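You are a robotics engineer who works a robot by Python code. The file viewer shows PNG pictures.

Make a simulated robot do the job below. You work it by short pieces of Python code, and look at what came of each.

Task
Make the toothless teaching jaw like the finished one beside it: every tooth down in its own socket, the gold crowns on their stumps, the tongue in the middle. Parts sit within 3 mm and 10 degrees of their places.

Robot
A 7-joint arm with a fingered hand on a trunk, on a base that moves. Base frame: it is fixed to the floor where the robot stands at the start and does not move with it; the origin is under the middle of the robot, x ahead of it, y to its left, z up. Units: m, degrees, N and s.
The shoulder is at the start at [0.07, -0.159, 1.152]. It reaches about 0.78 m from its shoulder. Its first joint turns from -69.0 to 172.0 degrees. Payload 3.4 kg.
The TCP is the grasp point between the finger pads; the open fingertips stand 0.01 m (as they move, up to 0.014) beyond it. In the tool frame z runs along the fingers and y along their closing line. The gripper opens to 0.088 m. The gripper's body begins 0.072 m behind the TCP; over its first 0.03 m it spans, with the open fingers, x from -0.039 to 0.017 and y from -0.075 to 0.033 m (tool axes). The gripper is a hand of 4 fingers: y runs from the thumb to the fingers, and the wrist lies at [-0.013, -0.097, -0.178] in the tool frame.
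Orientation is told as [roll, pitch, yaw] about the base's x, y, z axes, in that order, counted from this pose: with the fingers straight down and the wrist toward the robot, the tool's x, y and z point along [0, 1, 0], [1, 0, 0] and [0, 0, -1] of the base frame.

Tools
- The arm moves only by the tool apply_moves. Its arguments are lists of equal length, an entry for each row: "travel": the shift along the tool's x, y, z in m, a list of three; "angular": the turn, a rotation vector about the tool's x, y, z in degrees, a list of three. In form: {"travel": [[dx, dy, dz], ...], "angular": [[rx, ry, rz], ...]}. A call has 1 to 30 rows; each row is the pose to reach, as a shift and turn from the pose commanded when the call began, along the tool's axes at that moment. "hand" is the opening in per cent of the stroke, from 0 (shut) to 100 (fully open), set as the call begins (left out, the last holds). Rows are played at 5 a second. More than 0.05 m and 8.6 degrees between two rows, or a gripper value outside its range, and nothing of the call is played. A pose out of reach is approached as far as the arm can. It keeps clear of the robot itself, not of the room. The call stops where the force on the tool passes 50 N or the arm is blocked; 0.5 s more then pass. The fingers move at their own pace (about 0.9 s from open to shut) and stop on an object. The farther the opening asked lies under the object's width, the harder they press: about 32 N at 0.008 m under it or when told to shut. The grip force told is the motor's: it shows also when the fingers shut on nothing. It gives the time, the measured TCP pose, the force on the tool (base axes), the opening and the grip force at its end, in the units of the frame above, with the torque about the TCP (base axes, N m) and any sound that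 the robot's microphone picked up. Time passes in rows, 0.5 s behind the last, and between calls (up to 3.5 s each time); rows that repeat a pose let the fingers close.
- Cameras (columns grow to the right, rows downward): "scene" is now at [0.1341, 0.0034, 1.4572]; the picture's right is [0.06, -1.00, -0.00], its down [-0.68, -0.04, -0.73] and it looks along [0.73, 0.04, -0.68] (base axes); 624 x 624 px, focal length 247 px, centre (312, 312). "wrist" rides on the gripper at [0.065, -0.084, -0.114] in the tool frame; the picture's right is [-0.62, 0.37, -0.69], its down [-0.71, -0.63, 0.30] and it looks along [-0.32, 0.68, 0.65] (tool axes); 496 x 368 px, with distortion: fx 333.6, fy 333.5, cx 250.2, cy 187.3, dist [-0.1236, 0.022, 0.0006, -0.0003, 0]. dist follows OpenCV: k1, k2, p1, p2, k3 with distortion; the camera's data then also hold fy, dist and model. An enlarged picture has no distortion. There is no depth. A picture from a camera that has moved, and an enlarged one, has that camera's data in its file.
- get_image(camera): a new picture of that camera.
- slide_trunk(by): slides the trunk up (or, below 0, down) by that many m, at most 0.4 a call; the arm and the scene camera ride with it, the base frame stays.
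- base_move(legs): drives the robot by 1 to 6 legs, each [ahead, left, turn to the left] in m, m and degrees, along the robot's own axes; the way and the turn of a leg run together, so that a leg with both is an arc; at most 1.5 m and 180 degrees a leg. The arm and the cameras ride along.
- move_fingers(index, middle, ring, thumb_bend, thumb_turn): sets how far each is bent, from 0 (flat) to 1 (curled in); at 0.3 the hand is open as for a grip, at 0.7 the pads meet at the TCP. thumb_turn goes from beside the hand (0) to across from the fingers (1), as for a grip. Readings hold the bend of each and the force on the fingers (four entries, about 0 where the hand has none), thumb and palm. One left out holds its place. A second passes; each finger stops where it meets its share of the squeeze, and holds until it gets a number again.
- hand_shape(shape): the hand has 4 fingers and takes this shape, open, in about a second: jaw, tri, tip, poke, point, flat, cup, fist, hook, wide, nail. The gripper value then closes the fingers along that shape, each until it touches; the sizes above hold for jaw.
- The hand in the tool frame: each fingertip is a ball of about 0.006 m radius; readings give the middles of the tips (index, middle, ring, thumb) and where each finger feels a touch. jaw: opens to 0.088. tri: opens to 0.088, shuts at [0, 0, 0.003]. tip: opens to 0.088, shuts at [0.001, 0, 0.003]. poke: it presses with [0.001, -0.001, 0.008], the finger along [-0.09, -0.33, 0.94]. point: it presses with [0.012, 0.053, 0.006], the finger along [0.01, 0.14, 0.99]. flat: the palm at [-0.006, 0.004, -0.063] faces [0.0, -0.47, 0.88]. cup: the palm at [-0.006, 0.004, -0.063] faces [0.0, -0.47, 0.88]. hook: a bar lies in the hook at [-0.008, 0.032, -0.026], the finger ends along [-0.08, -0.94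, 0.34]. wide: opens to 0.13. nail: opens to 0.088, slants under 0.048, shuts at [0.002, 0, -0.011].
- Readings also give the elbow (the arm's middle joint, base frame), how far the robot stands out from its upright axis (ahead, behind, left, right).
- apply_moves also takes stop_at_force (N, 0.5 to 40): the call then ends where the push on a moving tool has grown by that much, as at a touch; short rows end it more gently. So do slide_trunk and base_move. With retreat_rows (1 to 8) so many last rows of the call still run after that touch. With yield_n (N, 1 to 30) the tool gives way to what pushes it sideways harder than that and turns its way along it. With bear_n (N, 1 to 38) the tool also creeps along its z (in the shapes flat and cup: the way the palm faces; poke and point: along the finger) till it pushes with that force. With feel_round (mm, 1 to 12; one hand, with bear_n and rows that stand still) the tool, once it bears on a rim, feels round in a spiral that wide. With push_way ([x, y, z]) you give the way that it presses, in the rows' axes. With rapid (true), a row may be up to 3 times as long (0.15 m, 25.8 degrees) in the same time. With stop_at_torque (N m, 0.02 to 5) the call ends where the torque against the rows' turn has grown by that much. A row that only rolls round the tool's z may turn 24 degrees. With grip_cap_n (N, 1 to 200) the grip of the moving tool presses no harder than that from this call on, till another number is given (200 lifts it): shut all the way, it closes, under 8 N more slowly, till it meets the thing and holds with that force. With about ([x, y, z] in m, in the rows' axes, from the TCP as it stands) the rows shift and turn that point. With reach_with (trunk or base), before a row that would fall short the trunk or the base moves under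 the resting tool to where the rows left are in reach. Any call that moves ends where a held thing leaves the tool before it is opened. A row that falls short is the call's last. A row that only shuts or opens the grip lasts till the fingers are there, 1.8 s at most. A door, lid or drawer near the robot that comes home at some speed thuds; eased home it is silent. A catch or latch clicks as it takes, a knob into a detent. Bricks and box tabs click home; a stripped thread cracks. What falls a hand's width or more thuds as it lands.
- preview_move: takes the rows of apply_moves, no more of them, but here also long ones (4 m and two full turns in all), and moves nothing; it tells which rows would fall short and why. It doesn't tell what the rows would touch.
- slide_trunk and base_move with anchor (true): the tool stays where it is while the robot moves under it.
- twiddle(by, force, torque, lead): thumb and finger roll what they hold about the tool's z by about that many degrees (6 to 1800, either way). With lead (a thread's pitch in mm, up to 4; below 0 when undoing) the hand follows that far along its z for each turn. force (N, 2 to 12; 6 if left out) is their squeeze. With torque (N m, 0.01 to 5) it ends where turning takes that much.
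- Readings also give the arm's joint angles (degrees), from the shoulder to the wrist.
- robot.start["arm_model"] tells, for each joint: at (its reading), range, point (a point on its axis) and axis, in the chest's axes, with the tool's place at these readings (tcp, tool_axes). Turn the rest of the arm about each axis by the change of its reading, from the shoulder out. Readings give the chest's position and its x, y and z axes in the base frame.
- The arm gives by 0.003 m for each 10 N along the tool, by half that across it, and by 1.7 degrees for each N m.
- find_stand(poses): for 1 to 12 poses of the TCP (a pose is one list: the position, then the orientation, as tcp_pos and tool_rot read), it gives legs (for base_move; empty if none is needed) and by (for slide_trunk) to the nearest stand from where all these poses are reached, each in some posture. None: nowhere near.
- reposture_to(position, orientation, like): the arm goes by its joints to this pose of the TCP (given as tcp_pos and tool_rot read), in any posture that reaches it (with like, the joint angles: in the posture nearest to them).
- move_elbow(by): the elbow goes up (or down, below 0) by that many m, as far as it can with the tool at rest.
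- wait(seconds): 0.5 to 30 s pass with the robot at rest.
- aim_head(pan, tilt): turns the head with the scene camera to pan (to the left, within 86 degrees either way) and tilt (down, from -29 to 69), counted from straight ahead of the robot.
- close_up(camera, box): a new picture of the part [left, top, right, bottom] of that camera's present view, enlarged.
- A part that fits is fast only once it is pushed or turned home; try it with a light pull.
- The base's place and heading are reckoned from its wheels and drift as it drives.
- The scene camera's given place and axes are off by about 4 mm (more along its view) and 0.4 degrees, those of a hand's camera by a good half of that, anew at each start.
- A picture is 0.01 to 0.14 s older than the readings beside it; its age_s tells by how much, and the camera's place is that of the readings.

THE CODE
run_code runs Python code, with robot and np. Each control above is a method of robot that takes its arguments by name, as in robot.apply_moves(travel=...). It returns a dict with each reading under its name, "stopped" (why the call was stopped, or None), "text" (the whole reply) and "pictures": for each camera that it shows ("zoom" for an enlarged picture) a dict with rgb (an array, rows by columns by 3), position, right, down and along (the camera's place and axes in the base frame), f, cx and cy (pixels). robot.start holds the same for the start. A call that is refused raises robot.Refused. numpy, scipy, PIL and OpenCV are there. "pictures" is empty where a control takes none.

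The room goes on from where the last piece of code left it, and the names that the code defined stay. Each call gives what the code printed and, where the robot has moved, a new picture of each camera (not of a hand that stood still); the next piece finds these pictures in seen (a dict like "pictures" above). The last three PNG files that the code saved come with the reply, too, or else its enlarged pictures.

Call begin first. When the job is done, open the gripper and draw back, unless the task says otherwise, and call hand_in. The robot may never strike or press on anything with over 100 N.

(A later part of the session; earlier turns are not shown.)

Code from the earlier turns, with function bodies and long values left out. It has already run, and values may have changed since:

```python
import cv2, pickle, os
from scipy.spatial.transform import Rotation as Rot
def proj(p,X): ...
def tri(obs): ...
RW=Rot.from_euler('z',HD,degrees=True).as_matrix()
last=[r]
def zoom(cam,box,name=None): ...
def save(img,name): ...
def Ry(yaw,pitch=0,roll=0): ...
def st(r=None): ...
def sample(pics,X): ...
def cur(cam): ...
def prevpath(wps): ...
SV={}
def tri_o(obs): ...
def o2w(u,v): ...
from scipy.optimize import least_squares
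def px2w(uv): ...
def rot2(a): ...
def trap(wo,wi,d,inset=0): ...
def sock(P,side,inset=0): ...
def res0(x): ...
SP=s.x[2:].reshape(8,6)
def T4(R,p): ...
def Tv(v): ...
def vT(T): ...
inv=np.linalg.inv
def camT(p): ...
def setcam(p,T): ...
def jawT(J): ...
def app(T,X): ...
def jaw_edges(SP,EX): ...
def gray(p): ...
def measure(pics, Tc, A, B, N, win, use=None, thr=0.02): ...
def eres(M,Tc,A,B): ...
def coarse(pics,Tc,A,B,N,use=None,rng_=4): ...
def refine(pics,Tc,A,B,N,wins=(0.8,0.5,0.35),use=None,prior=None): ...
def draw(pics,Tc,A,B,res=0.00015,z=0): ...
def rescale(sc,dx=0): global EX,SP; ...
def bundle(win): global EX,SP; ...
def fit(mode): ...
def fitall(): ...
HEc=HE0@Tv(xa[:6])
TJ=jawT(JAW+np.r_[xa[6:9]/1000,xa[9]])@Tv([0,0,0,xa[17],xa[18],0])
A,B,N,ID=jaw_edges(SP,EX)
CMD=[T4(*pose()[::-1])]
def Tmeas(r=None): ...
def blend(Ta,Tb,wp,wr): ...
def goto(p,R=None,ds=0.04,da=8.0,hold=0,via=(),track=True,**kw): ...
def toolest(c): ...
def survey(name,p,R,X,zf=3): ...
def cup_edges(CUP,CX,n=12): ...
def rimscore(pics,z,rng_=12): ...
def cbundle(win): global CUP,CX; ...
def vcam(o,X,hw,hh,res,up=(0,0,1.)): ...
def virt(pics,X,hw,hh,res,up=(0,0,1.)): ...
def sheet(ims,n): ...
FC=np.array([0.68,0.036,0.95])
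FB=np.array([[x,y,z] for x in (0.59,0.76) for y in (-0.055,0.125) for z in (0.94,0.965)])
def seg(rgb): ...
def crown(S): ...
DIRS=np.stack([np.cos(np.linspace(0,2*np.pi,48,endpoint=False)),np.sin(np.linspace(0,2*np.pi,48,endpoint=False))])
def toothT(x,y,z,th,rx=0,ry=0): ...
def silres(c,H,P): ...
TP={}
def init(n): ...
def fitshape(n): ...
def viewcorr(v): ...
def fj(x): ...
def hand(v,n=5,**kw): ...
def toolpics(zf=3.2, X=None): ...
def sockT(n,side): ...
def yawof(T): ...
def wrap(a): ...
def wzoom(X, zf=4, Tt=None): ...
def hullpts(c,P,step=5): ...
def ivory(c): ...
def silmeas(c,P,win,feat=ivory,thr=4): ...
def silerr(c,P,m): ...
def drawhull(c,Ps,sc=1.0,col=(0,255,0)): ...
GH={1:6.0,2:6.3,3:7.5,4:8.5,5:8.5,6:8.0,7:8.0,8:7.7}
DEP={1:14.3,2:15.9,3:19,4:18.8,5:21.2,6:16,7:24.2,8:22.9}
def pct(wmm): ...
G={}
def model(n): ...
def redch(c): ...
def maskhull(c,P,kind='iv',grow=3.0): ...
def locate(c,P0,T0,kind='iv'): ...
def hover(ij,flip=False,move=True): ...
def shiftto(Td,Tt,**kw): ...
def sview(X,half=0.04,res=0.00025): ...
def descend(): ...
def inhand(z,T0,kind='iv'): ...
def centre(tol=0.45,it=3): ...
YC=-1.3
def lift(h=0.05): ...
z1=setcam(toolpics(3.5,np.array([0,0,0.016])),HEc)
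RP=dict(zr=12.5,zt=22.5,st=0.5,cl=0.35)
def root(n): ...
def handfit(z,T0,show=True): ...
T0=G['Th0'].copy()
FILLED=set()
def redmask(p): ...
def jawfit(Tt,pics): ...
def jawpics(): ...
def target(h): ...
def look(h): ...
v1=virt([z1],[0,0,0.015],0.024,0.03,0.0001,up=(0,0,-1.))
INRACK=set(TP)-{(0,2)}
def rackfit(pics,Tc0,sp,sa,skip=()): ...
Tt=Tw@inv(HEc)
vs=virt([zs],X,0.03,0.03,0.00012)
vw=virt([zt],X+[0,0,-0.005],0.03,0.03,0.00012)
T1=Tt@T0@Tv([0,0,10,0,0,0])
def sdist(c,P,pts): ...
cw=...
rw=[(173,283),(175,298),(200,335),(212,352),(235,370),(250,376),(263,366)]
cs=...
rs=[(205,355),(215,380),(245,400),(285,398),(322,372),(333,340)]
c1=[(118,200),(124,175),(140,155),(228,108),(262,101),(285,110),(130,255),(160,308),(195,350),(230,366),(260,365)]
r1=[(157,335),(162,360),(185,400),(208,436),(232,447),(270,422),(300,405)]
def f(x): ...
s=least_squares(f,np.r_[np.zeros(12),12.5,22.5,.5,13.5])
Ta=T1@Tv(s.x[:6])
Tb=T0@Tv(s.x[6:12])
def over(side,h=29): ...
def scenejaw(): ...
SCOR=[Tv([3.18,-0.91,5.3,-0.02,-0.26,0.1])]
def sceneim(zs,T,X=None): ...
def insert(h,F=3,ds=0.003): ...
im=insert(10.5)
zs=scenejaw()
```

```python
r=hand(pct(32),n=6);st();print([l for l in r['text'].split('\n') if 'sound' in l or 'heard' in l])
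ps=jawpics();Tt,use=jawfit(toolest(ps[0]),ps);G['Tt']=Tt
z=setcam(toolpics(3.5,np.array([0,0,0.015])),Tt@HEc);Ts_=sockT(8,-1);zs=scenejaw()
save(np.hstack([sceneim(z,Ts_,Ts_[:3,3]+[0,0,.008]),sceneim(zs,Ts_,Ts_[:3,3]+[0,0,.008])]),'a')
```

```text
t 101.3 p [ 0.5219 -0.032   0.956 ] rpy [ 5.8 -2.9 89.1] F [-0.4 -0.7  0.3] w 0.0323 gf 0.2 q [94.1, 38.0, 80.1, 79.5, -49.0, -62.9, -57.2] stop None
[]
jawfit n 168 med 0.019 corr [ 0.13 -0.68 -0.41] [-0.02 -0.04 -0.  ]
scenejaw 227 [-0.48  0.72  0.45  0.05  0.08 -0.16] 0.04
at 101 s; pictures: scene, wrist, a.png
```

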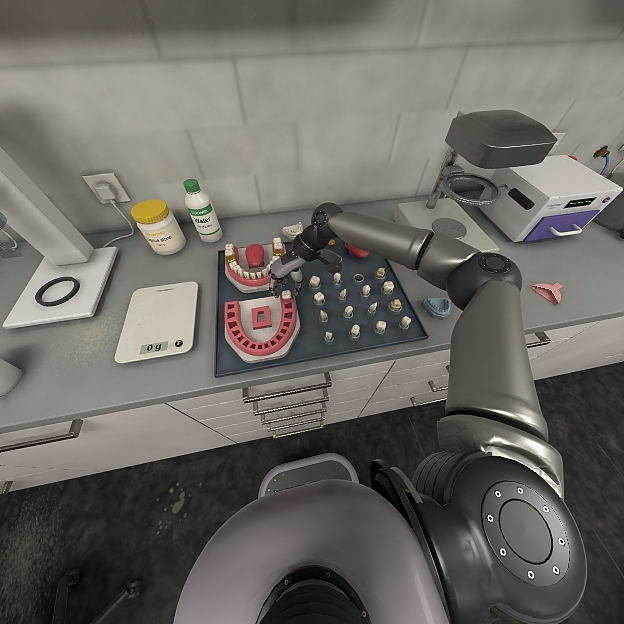

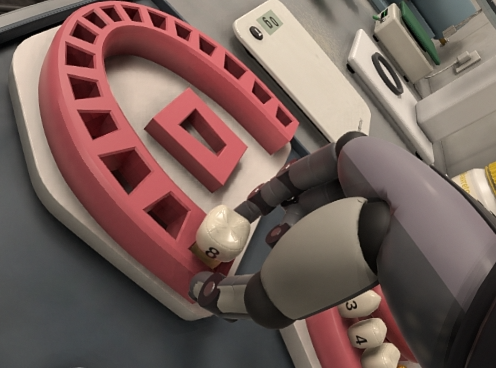

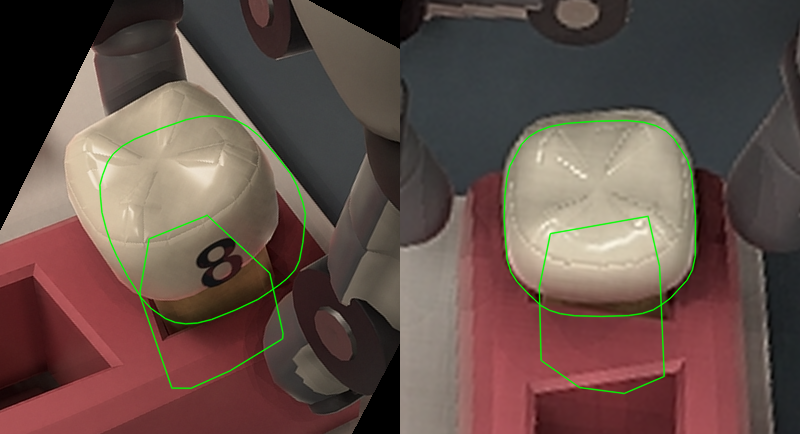

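```python
X=Ts_[:3,3]+[0,0,.008];vw=virt([z],X,0.024,0.026,0.00012);vs=virt([zs],X,0.024,0.026,0.00012)
cw=[(65,155),(70,138),(85,123),(130,99),(165,82),(182,81),(205,92),(245,125),(268,155),(279,200),(274,235),(255,262),(205,287),(160,301),(135,292),(100,255),(73,205)]
cs=[(108,175),(115,140),(140,121),(200,113),(245,110),(275,125),(292,165),(297,220),(288,270),(255,298),(195,303),(135,290),(110,250)]
def f(x):
    Ta=Ts_@Tv(x[:6]);Pc=model(8);L=[[0,0,0.01345]];ring=app(Tv(x[:6]),[[0,0,-0.0128]])[0]*1000
    return np.r_[sdist(vw,app(Ta,Pc),cw),sdist(vs,app(Ta,Pc),cs)*.6,(proj(vw,app(Ta,L))[0]-[163,158])*.12,(proj(vs,app(Ta,L))[0]-[197,197])*.07,ring[:2]*.5]
s=least_squares(f,np.array([0,0,4,0,0,0.]));print(s.x.round(2),np.sqrt(np.mean(s.fun**2)));Ta=Ts_@Tv(s.x)
save(np.hstack([drawhull(w,[app(Ta,model(8)),app(Ta,root(8))]) for w in(vw,vs)]),'a')
```

```text
[ 0.05 -2.34  6.71 10.41 -0.83  0.66] 0.2402743449651449
at 101 s; pictures: a.png
```

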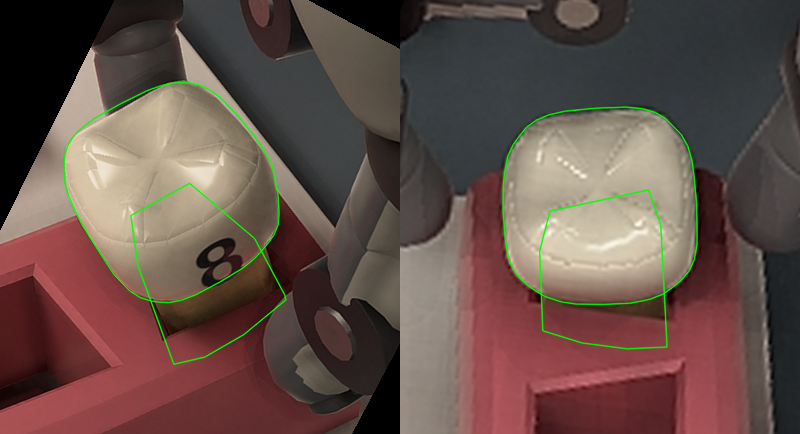

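```python
def nominal(n,flip=False):
    R=Ry(0).T@Rot.from_euler('z',0 if flip else 180,degrees=True).as_matrix()
    return T4(R,[0,YC/1000,(GH[n]+3)/1000])
print(vT(inv(nominal(8))@T0))
G['Th']=nominal(8);Td=Ta@inv(G['Th']);hand(pct(36),n=3)
r=shiftto(Td,G['Tt'],ds=0.003,da=2,hold=2,stop_at_force=3);st()
r=hand(0,n=8,grip_cap_n=8);st();print(r['touch'],r['mean force'])
Tup=target(6.5);r=shiftto(Tup,Td,ds=0.001,da=2,hold=2,stop_at_force=4);st();print(r.get('mean force'))
im=look(6.5);zs=scenejaw();save(np.hstack([im,sceneim(zs,G['Tt']@G['Th'])]),'a')
```

```text
[ 0.      0.0049 -0.      0.      0.     -0.3449]
t 104.5 p [ 0.5131 -0.0323  0.9615] rpy [-10.4   1.1  89.8] F [ 0.1 -0.4 -0.8] w 0.0356 gf 0.1 q [101.0, 44.4, 74.8, 97.5, -63.8, -48.7, -50.2] stop None
t 107.1 p [ 0.513  -0.0322  0.9618] rpy [-10.4   1.1  89.9] F [0.2 0.  0.1] w 0.0181 gf 7.4 q [101.1, 44.3, 74.8, 97.5, -63.8, -48.8, -50.2] stop None
[[-0.0005, 0.0093, 0.0032], None, None, [0.0002, -0.0128, 0.003]] [0.25, -0.48, 0.14]
t 109.1 p [ 0.5161 -0.0329  0.9604] rpy [-0.2  0.3 89.4] F [ 0.2 -0.6 -0.2] w 0.0181 gf 8.1 q [98.5, 39.8, 76.8, 86.7, -53.9, -57.7, -54.0] stop None
[0.0, -0.42, -0.15]
jawfit n 155 med 0.017 corr [ 0.09 -0.3  -0.38] [ 0.06 -0.06  0.11]
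root ring in socket frame [-0.37 -0.34 -6.99] rot [0.1 0.2 0.1]
scenejaw 226 [-0.32  0.67  0.41  0.04  0.07 -0.15] 0.03
at 109 s; pictures: scene, wrist, a.png
```

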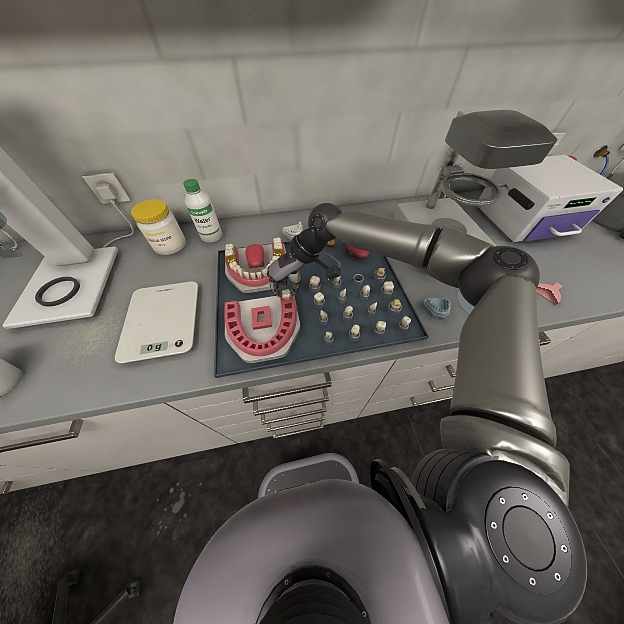

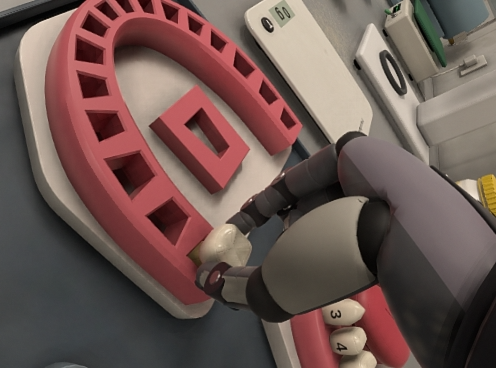

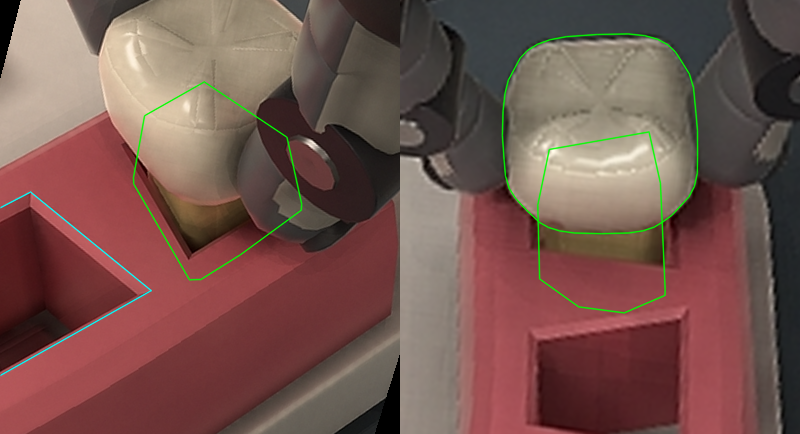

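```python
Td=target(-1.0);r=shiftto(Td,G['Tt'],ds=0.001,hold=3,stop_at_force=3);st();print(r.get('mean force'),r['touch'])
im=look(0)
r=hand(pct(DEP[8]+9),n=5);st()
def seated(n,side,z,zs):
    Ts_=sockT(n,side);X=Ts_[:3,3]+[0,0,.008]
    return np.hstack([drawhull(virt([c],X,0.024,0.026,0.00012),[app(Ts_,model(n))]) for c in(z,zs)])
z=setcam(toolpics(3.5,np.array([0,0,0.008])),G['Tt']@HEc);zs=scenejaw();save(np.hstack([im,seated(8,-1,z,zs)]),'a')
```

```text
t 111.5 p [ 0.5175 -0.0317  0.9558] rpy [-0.1  0.5 89.5] F [-1.2  0.   2.7] w 0.0181 gf 8.2 q [98.2, 39.5, 76.3, 86.3, -54.1, -57.5, -54.2] stop None
[-0.88, -0.28, 2.6] [[0.0, 0.0099, 0.0029], None, None, [-0.0002, -0.0132, 0.003]]
jawfit n 126 med 0.016 corr [-0.08 -0.51  0.35] [ 0.02 -0.04 -0.01]
root ring in socket frame [ -0.07  -0.22 -11.85] rot [ 0.  -0.2  0.1]
t 113.5 p [ 0.5178 -0.0325  0.9548] rpy [-0.1  0.5 89.5] F [-0.7  0.1  0.3] w 0.0333 gf 0.1 q [98.2, 39.4, 76.3, 86.3, -54.1, -57.5, -54.2] stop None
scenejaw 228 [-0.46  0.72  0.39  0.04  0.08 -0.16] 0.04
at 114 s; pictures: scene, wrist, a.png
```

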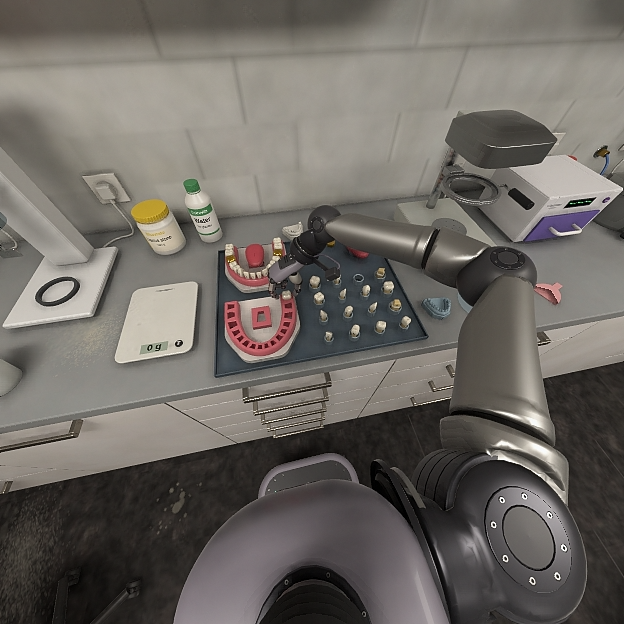

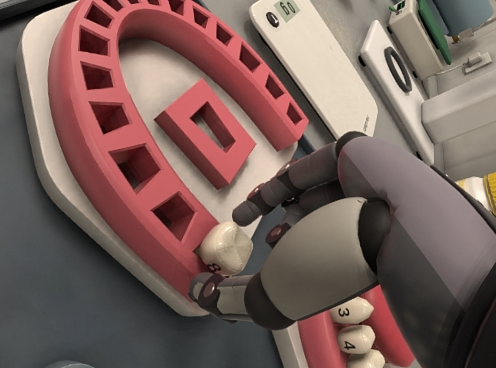

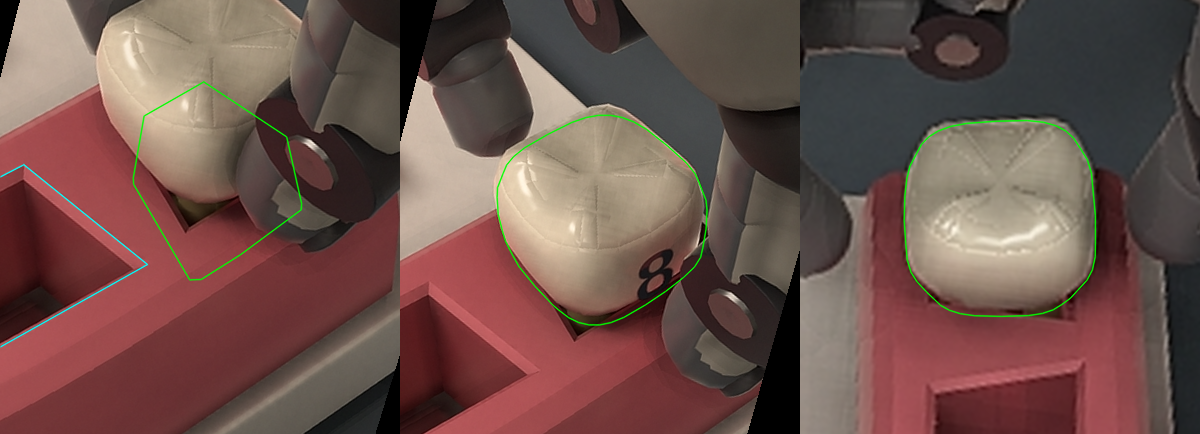

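```python
FILLED.add(-8);lift(0.045)
VF=[virt(SV[k]['pics'],FC,0.11,0.08,0.0002) for k in('f-45','f0','f45')]
for nm,pts in dict(L8=[(138,466),(233,232),(470,117)],R8=[(607,96),(868,190),(997,437)],L7=[(228,534),(226,322),(390,171)],R7=[(697,135),(893,277),(922,518)],gumLin=[None,(320,222),(545,143)],gumRin=[(522,132),(777,195),(950,392)],groove0=[(446,292),(557,264),(664,300)],groove1=[(602,398),(571,425),(532,425)]).items():
    print(nm,tri([(v,*p) for v,p in zip(VF,pts) if p]))
Ts_=sockT(8,-1);X=Ts_[:3,3]+[0,0,.008];vw=virt([z],X,0.024,0.026,0.00012);vs=virt([zs],X,0.024,0.026,0.00012)
print('mine',tri([(vw,196,184),(vs,197,184)]),Ts_[:3,3])
```

```text
t 115.2 p [ 0.5178 -0.0315  0.9993] rpy [-0.1  0.5 89.5] F [ 0.3 -0.5 -1.1] w 0.0333 gf 0.0 q [102.8, 39.6, 78.3, 86.0, -52.3, -62.3, -51.7] stop None
L8 (array([0.7278, 0.1007, 0.9538]), [6.137591592506777e-05, 0.00014071730895202263, 0.00016263041671264706])
R8 (array([ 0.7254, -0.0374,  0.9558]), [0.0010546305396111168, 0.0012396091915079332, 0.0003204458442482599])
L7 (array([0.7015, 0.1006, 0.9559]), [0.0004818779639970548, 0.0007775651167331778, 0.0003499158861256783])
R7 (array([ 0.6985, -0.0365,  0.959 ]), [0.00015747790207119676, 0.0005391001431486, 0.00041299139002300627])
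gumLin (array([0.7331, 0.0829, 0.9513]), [0.0011920870299465224, 0.0011920870299467368])
gumRin (array([ 0.7383, -0.0223,  0.9448]), [0.0011233042967974866, 0.0013136577306428893, 0.0008429819770522809])
groove0 (array([0.7115, 0.0319, 0.9555]), [0.00022385393341664453, 0.00024733473637122494, 2.9892832038425935e-05])
groove1 (array([0.67  , 0.0324, 0.9554]), [0.00023575481748761392, 0.00041211326604088716, 0.00024591266320560755])
mine (array([ 0.5172, -0.0335,  0.958 ]), [0.00026287451706432155, 0.00026287451706442314]) [ 0.5174 -0.0338  0.9439]
at 115 s; pictures: scene, wrist
```

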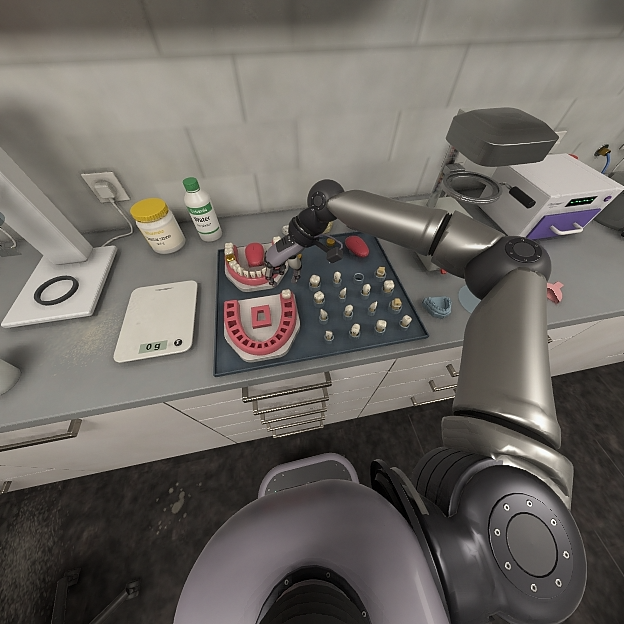

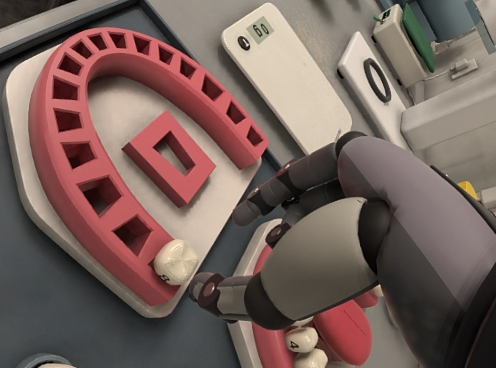

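```python
TF=T4(Rot.from_euler('z',-0.3,degrees=True).as_matrix(),[0,0,0]);TF[:3,3]=np.array([0.7266,0.0317,0])-TF[:3,:3]@[0.5183,0.0352,0]
Td=inv(TF)@SV['f45']['Tt'];s=survey('m45',Td[:3,3],Td[:3,:3],app(inv(TF),FB),zf=3.5)
X=sockT(8,-1)[:3,3]+[-0.008,0,0]
a=virt(s['pics'],X,0.03,0.03,0.0001)['rgb'];b=virt(SV['f45']['pics'],app(TF,X),0.03,0.03,0.0001)['rgb']
save(np.hstack([a,b]),'a')
```

```text
t 117.0 p [ 0.4486 -0.0534  1.0588] rpy [ 0.4 -0.1 44.8] F [-0.5  0.   0. ] w 0.0333 gf 0.1 q [129.9, 54.6, 64.2, 120.9, -78.8, -50.4, 20.2] stop None
at 117 s; pictures: scene, wrist, a.png
```

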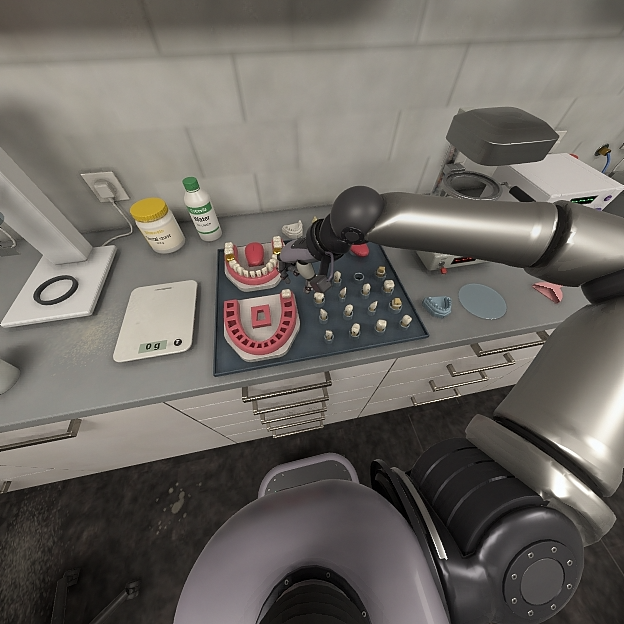

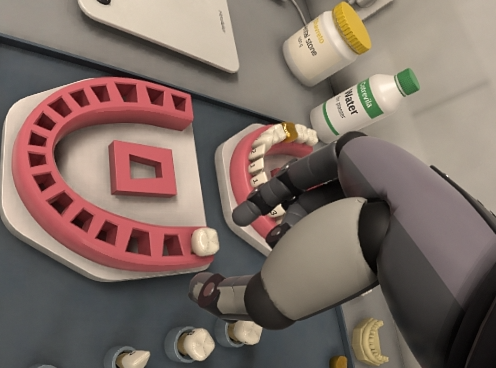

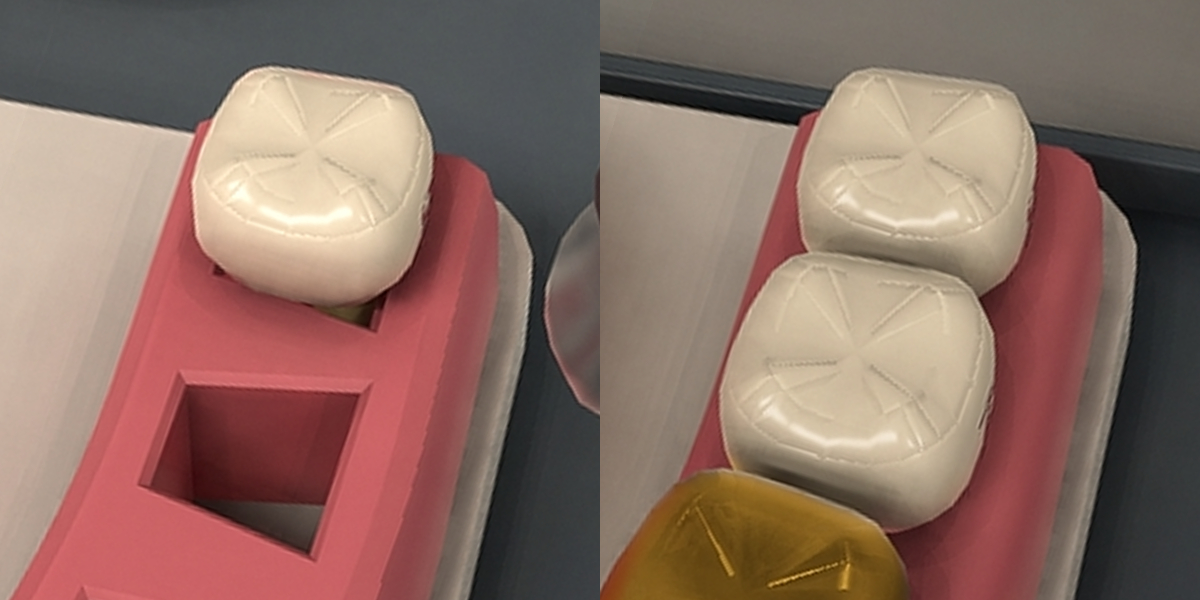

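```python
def jray(k,uv):
    p=SV[k]['pics'][0];X=np.r_[px2w([uv])[0],0.945];d=camT(p)[:3,:3].T@(X-p['position']);T=SV[k]['Tc'];return T[:3,3],T[:3,3]+T[:3,:3]@d
for a,b in[((780,715),(733,697)),((518,713),(463,696)),((780,670),(756,658)),((693,456),(643,438))]:
    X,e=tri_o([jray('k20',a),jray('k-20',b)]);print(X*1000,e)
# finished jaw: outlines of the crowns vs. the gum's back edges
for k,nm in(('f-45','a'),('f0','b'),('f45','c')):
    ims=[]
    for n,side in((8,1),(8,-1),(3,1),(1,-1)):
        T=TF@sockT(n,side);v=virt(SV[k]['pics'],T[:3,3]+[0,0,.004],0.022,0.022,0.00013);ims.append(drawhull(v,[app(T,model(n))]))
    G[nm]=np.hstack(ims)
save(np.vstack([G['a'],G['b'],G['c']]),'a')
```

```text
[-13.6443 -22.0723 -19.884 ] [0.1303 0.1303]
[-12.4103  21.826  -22.368 ] [0.0216 0.0216]
[-11.7674 -22.5705 -11.4251] [0.06 0.06]
[ 29.4556  -7.0078 -20.5889] [0.0846 0.0846]
at 117 s; pictures: a.png
```

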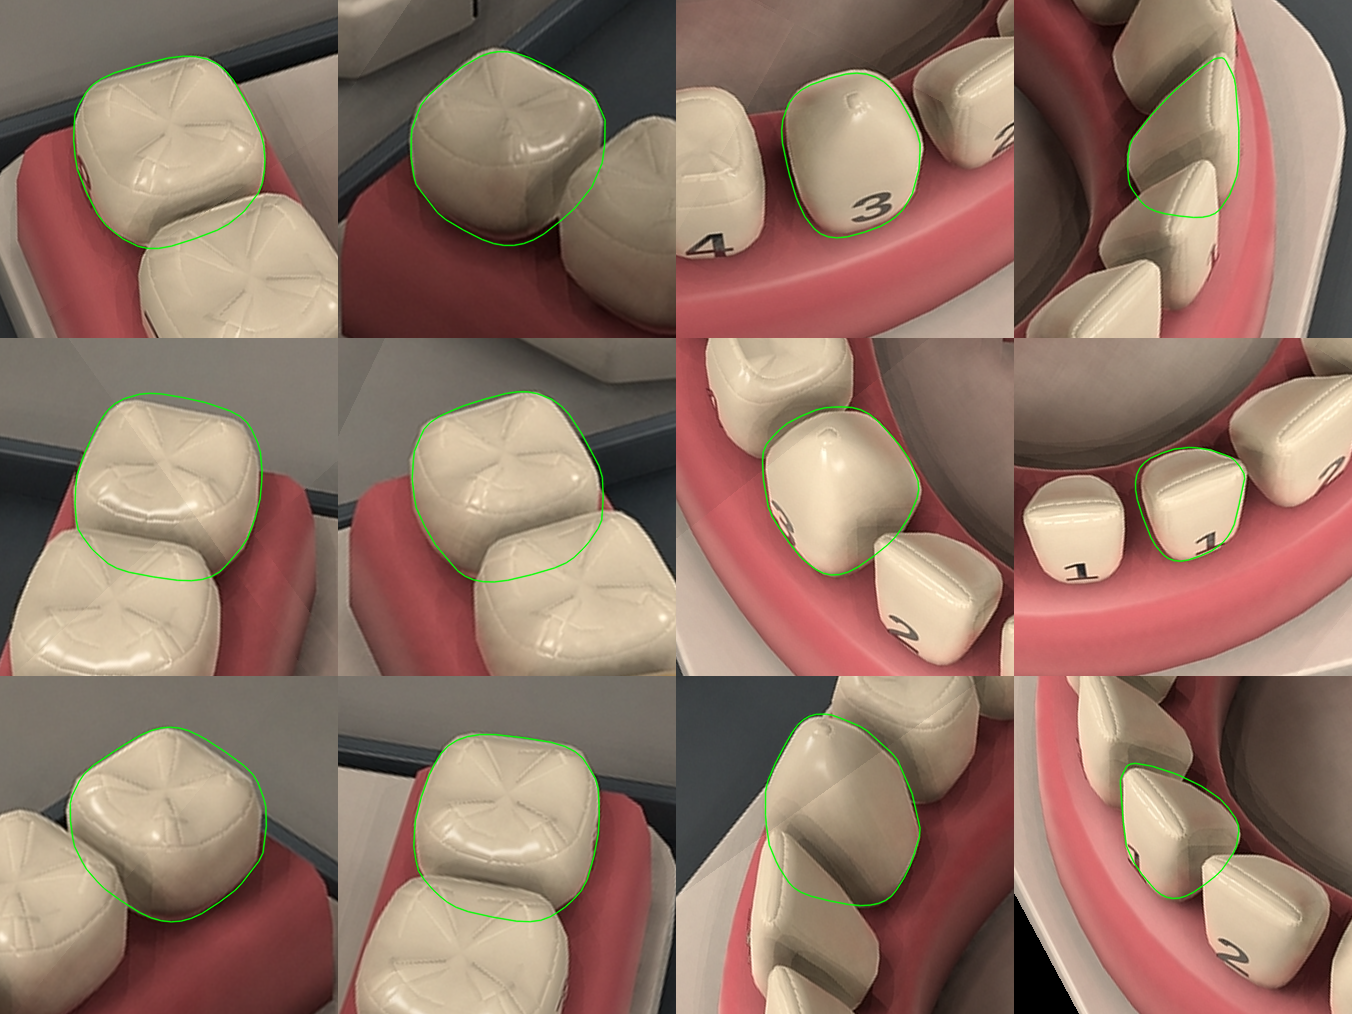

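```python
Ts_=sockT(8,-1);zs0=scenejaw()
r=goto(Ts_[:3,3]+[0,0.001,0.04],Ry(89),via=[(Ts_[:3,3]+[0,0,0.07],Ry(89))],hand=0,hold=2);st()
r=goto(Ts_[:3,3]+[0,0.001,0.019],Ry(89),ds=0.002,hold=3,stop_at_force=6);st();print(r.get('mean force'),r.get('touch'),r['finger forces'])
lift(0.04);zs=scenejaw()
X=Ts_[:3,3]+[0,0,.008]
save(np.hstack([drawhull(virt([c],X,0.024,0.026,0.0001),[app(Ts_,model(8))]) for c in(zs0,zs)]),'a')
```

```text
scenejaw 211 [-0.33  0.59  0.47  0.03  0.07 -0.16] 0.03
t 119.4 p [ 0.5189 -0.0321  0.9829] rpy [ 0.   0.1 88.9] F [-0.6 -0.1  0.7] w 0.0001 gf 7.6 q [101.4, 40.0, 77.0, 86.6, -52.4, -59.8, -52.8] stop None
t 121.8 p [ 0.5166 -0.0321  0.9725] rpy [ 0.   0.1 88.9] F [-0.1 -0.7  2.8] w 0.0001 gf 8.0 q [100.6, 40.1, 76.1, 86.9, -52.5, -58.4, -53.3] stop stopped in row 10: the force on the tool changed by as much as was asked; the commanded pose now lies on the row's line, as far along as the tool got
None None [0.1, 0.1, 0.0, 0.0, 0.1, 0.0]
t 123.2 p [ 0.5163 -0.0333  1.0109] rpy [ 0.   0.1 88.9] F [-0.   1.3 -0.5] w 0.0001 gf 8.0 q [104.9, 40.0, 77.0, 86.3, -50.4, -62.2, -51.8] stop None
scenejaw 213 [-0.19  0.69  0.44  0.04  0.06 -0.16] 0.04
at 123 s; pictures: scene, wrist, a.png
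```

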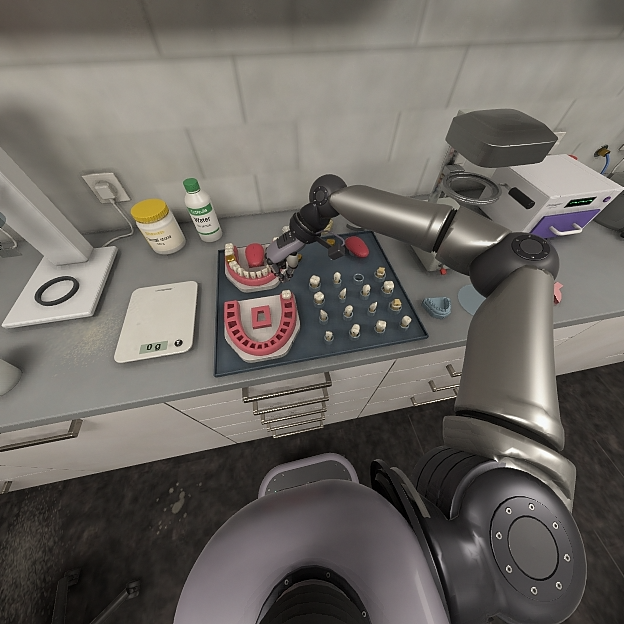

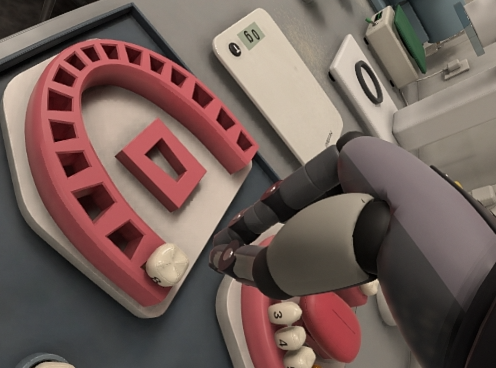

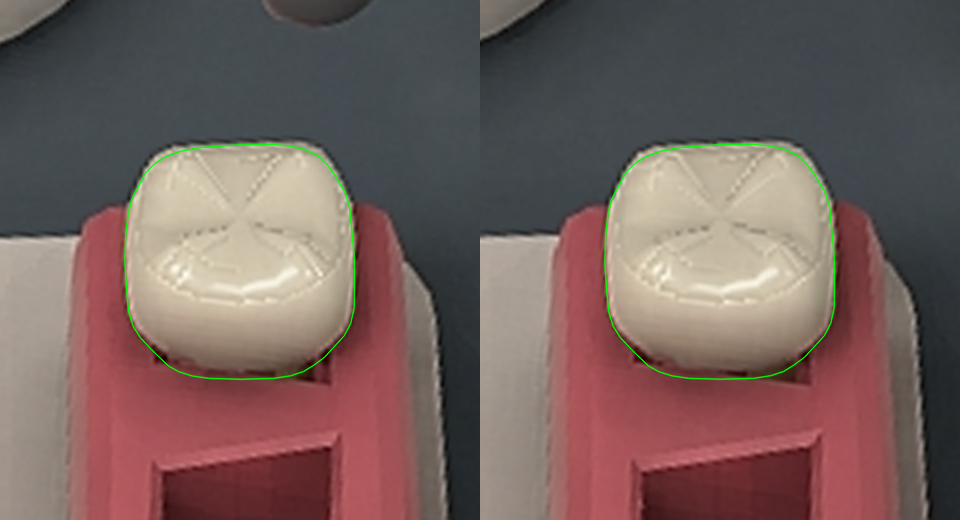

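```python
SEAT=1.0
def handfit(z,T0):
    n=G['n'];z=setcam(z,HEc);Pc,Pr=model(n),root(n);d=np.zeros(6)
    piv=T4(np.eye(3),[0,0,GH[n]/1000]);TT=lambda v:T0@piv@Tv(v)@inv(piv)
    for g in(2.5,1.2):
        T=TT(d);Hc=maskhull(z,app(T,Pc),'iv' if n!=6 else 'both',g);Hr=maskhull(z,app(T,Pr),'tan',g)
        th=proj(z,np.array([[0.0005,-DEP[n]/2000-0.0065,0.002],[0.0005,-DEP[n]/2000-0.017,-0.012],[0.0,-DEP[n]/2000-0.022,-0.025]]));k=z['f']/0.15/1000
        def free(P):
            uv=proj(z,P);e=uv[(uv@DIRS).argmax(0)];return np.linalg.norm(e[:,None]-th[None],axis=2).min(1)>9.5*k,(uv@DIRS).argmax(0)
        uc,_=free(app(T,Pc));ur,ir=free(app(T,Pr));ur&=ir>=4
        hull=cv2.convexHull(proj(z,app(T,Pc)).astype(np.float32));uvr=proj(z,app(T,Pr))
        ur&=np.array([cv2.pointPolygonTest(hull,tuple(map(float,uvr[i])),True)<-0.5*k for i in ir])
        rb=lambda e:np.arctan(e/g*2)*g/2
        f=lambda v:np.r_[rb(silres(z,Hc,app(TT(v),Pc))[uc]-0.2),rb(silres(z,Hr,app(TT(v),Pr))[ur]-0.2)*1.3,v*[.7,.7,1.2,.1,.15,.15]]
        s=least_squares(f,d);d=s.x
    T=TT(d);ok=np.abs(d[:3]).max()<2 and np.abs(d[3:]).max()<7
    print('in-hand delta',d.round(2),'ring',(app(inv(T0)@T,[[0,0,-.013]])[0]*1000).round(2),'res',np.median(np.abs(s.fun)).round(2),uc.sum(),ur.sum(),'OK' if ok else 'BAD')
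    v=virt([z],[0,0,0.012],0.02,0.026,0.00012,up=(0,0,-1.));G['ok']=ok
    return T,drawhull(v,[app(T,Pc),app(T,Pr)])
_,imt=handfit(z1,nominal(8))
def fit_h(ims,h=434):
    return np.hstack([cv2.resize(im,(int(im.shape[1]*h/im.shape[0]),h),interpolation=cv2.INTER_AREA if im.shape[0]>h else cv2.INTER_CUBIC) for im in ims])
def pick(ij,flip=False,F=8):
    im0=hover(ij,flip);n=G['n']
    assert np.linalg.norm(G['T'][:2,3]*1000-TP[ij][:2])<3.5
    G['T']=G['T']@Tv([0,0,0,0,0,0]);descend();assert not last[0]['stopped']
    im1=centre();assert np.abs(G['Th0'][:2,3]*1000-[0,YC]).max()<1.0
    r=hand(0,n=8,grip_cap_n=F);st();print(r['fingertips'][0],r['fingertips'][3],r.get('touch'),r['mean force'])
    assert r['grip_width']>0.007
    lift(0.048);INRACK.discard(ij)
    T0=nominal(n,flip);T0[0,3]=G['Th0'][0,3]*0.5;G['T0']=T0
    G['zh']=toolpics(3.5,np.array([0,0,0.012]));G['Th'],im2=handfit(G['zh'],T0)
    return [im1,im2]
ims=pick((1,3));save(fit_h([imt]+ims),'a')
```

```text
in-hand delta [ 0.33 -0.73 -0.23  1.61  3.14  1.85] ring [ -0.81  -0.17 -13.19] res 0.17 39 18 OK
t 127.3 p [ 0.506  -0.3013  0.9856] rpy [ 0.1  0.  -7.6] F [-0.7 -0.6 -0.7] w 0.0374 gf 0.2 q [128.4, 78.9, 51.6, 112.8, -109.9, -59.3, 46.9] stop None
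tooth (1, 3) 7 shift [-1.29 -0.15] dyaw -0.3 res 0.121
t 129.7 p [ 0.5058 -0.3011  0.9387] rpy [ 0.1  0.  -7.5] F [-1.1 -0.5  0.2] w 0.0374 gf 0.0 q [119.2, 79.1, 53.0, 113.1, -116.8, -53.8, 51.4] stop None
off [ 1.01 -0.09 -0.46]
in tool [-1.21 -0.07 11.  ] res 0.08
in tool [-0.54  0.05 11.  ] res 0.08
in tool [-0.23 -1.74 11.  ] res 0.1
t 133.7 p [ 0.5063 -0.3014  0.9393] rpy [ 0.2  0.  -7.6] F [ 0.1  0.5 -0.3] w 0.0208 gf 8.4 q [119.0, 78.8, 52.9, 112.4, -116.6, -53.4, 51.1] stop None
[-0.0002, 0.0153, 0.0025] [0.0002, -0.0171, 0.0019] [[0.0005, 0.0107, 0.0032], None, None, [0.0002, -0.0126, 0.0031]] [0.11, 0.0, 0.18]
t 135.6 p [ 0.5072 -0.3023  0.9883] rpy [ 0.1  0.  -7.5] F [-0.5 -0.4  0.1] w 0.0208 gf 8.0 q [124.8, 79.3, 55.8, 112.4, -110.1, -60.0, 46.2] stop None
in-hand delta [-1.59 -0.38  0.59  1.82 -2.68  1.47] ring [ -0.62   0.3  -12.38] res 0.24 40 17 OK
at 136 s; pictures: scene, wrist, a.png
```

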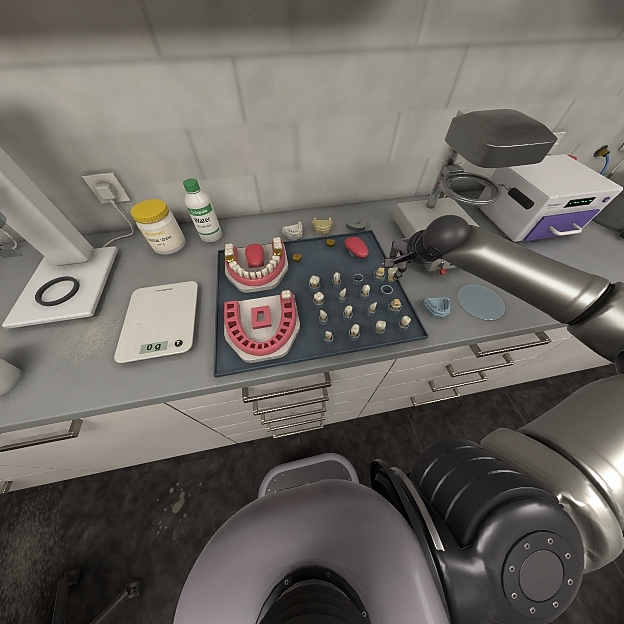

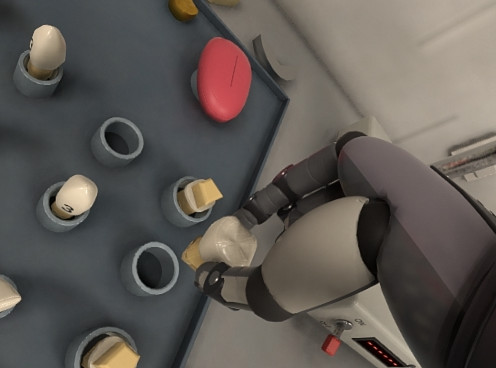

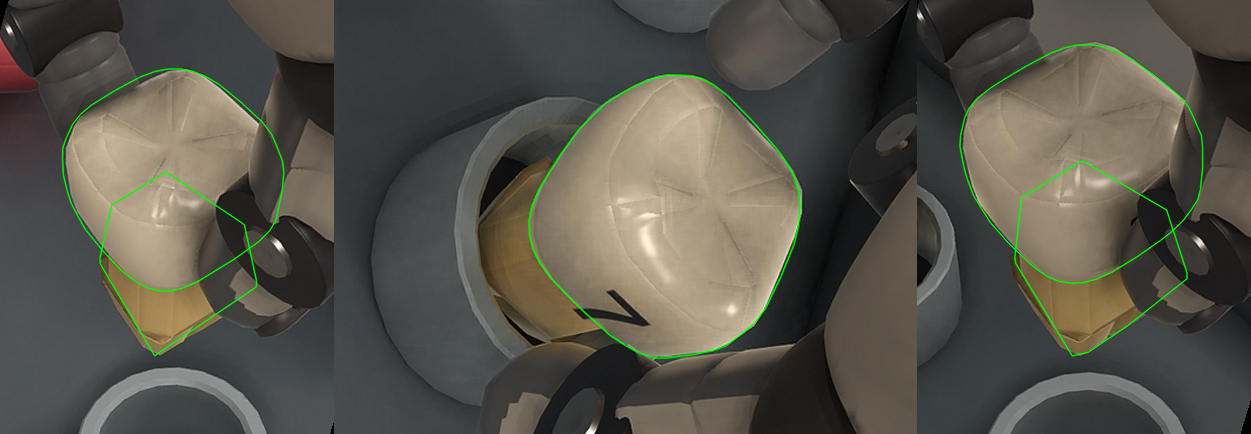

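```python
assert G['ok'];im=over(-1,27);zs=scenejaw();zw=setcam(toolpics(4,np.array([0,0,0.017])),G['Tt']@HEc);T=G['Tt']@G['Th']
vw=virt([zw],T[:3,3]+[0,0,-0.005],0.02,0.024,0.00007);vs=virt([zs],T[:3,3]+[0,0,-0.005],0.02,0.024,0.00007)
save(np.hstack([drawhull(w,[app(T,model(7)),app(T,root(7))]) for w in(vw,vs)]),'a')
```

```text
t 140.6 p [ 0.4945 -0.0337  0.9806] rpy [ 1.9 -2.5 85.3] F [ 0.3 -0.4 -0.1] w 0.0199 gf 8.2 q [103.8, 44.8, 73.6, 94.7, -50.8, -54.4, -48.2] stop None
jawfit n 156 med 0.018 corr [ 0.2  -0.65  0.08] [-0.02 -0.02  0.07]
root ring in socket frame [ 0.71  1.42 13.24] rot [-0.1  0.2  0. ]
scenejaw 207 [-0.36  0.58  0.51  0.03  0.06 -0.15] 0.03
at 141 s; pictures: scene, wrist, a.png
```

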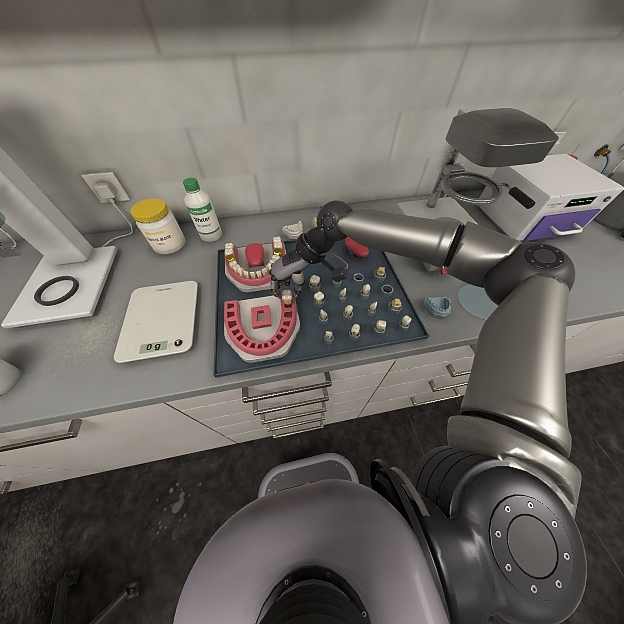

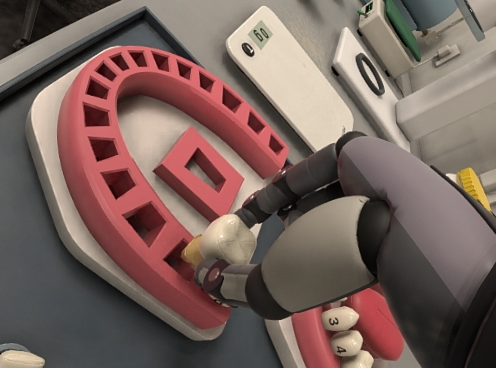

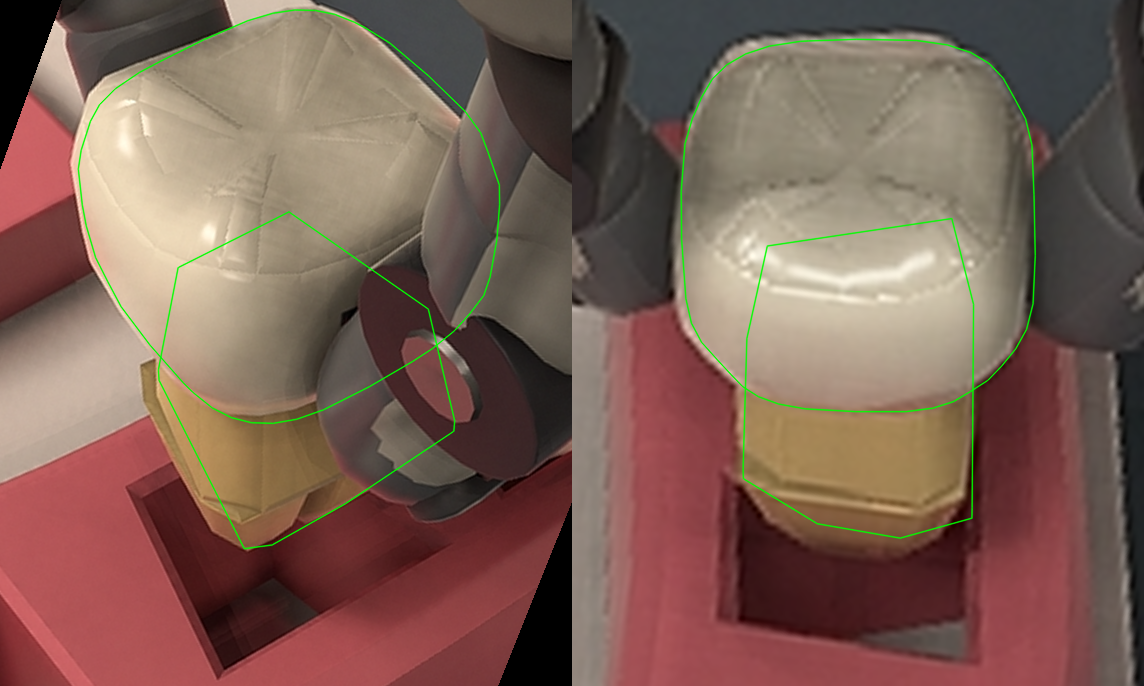

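```python
for a,b in[((141,365),(165,474)),((240,523),(393,498)),((275,140),(280,172))]:
    X,e=tri([(vw,*a),(vs,*b)]);print(app(inv(T),X)*1000,np.array(e)*1000)
print(trap(*SP[6,3:],1.35))
save(np.hstack([vw['rgb'],vs['rgb']]),'a')
```

```text
[ -8.4209  -7.0161 -10.9812] [0.0397 0.0397]
[  7.5546  -9.0857 -10.7728] [0.0499 0.0499]
[-0.399  -0.6678 14.8453] [0.1686 0.1686]
[[ 8.0477  9.1148]
 [-8.0477  5.8196]
 [-8.0477 -5.8196]
 [ 8.0477 -9.1148]]
at 141 s; pictures: a.png
```

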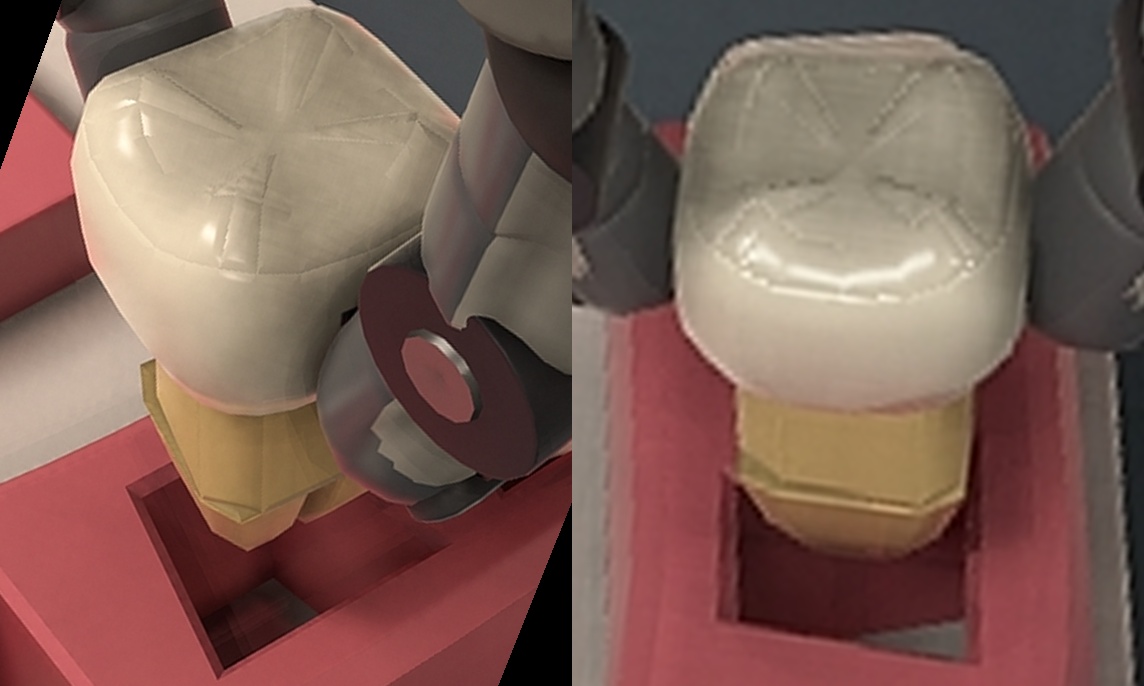

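```python
RP.update(zr=12.3,zt=23.0,st=0.4)
G['Th']=G['Th']@Tv([-0.4,-0.6,0,0,0,3.5])
def down(h,F=3,ds=0.003):
    r=shiftto(target(h),G['Tt'],ds=ds,hold=3,stop_at_force=F);st();print('meanF',None if 'mean force' not in r else (RW.T@np.array(r['mean force'])).round(2));return look(h)
def neck(): return (inv(sockT(G['n'],G['side']))@G['Tt']@G['Th'])[2,3]*1000
shiftto(target(26),G['Tt'],hold=2);look(26)
im1=down(16);im2=down(7);print(neck());zs=scenejaw()
save(fit_h([im1,im2,sceneim(zs,G['Tt']@G['Th'])]),'a')
```

```text
jawfit n 160 med 0.021 corr [ 0.14 -0.46 -0.34] [ 0.01 -0.02  0.06]
root ring in socket frame [-0.29 -0.31 14.37] rot [0.  0.2 0.2]
t 143.1 p [ 0.492  -0.0355  0.9691] rpy [ 1.4 -2.1 81.8] F [-0.3 -0.7 -0.7] w 0.0198 gf 7.8 q [104.5, 45.7, 71.2, 97.3, -53.5, -50.2, -44.2] stop None
meanF [-0.06 -0.28 -0.05]
jawfit n 152 med 0.015 corr [ 0.42 -0.7  -0.21] [-0.02 -0.03  0.09]
root ring in socket frame [ 0.92 -0.03  2.56] rot [ 0.3 -0.3  0.1]
t 144.4 p [ 0.493  -0.0336  0.9617] rpy [ 1.9 -2.1 81.8] F [0.4 1.7 1.1] w 0.0199 gf 8.3 q [103.5, 45.6, 70.9, 97.0, -53.2, -49.7, -45.0] stop None
meanF [0.23 2.19 0.73]
jawfit n 147 med 0.016 corr [-0.53 -1.21 -0.31] [ 0.05 -0.02  0.08]
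root ring in socket frame [ 0.48 -0.96 -5.31] rot [-0.2 -0.1  0.1]
6.984992170471125
scenejaw 206 [-0.2   0.49  0.4   0.02  0.05 -0.15] 0.04
at 144 s; pictures: scene, wrist, a.png
```

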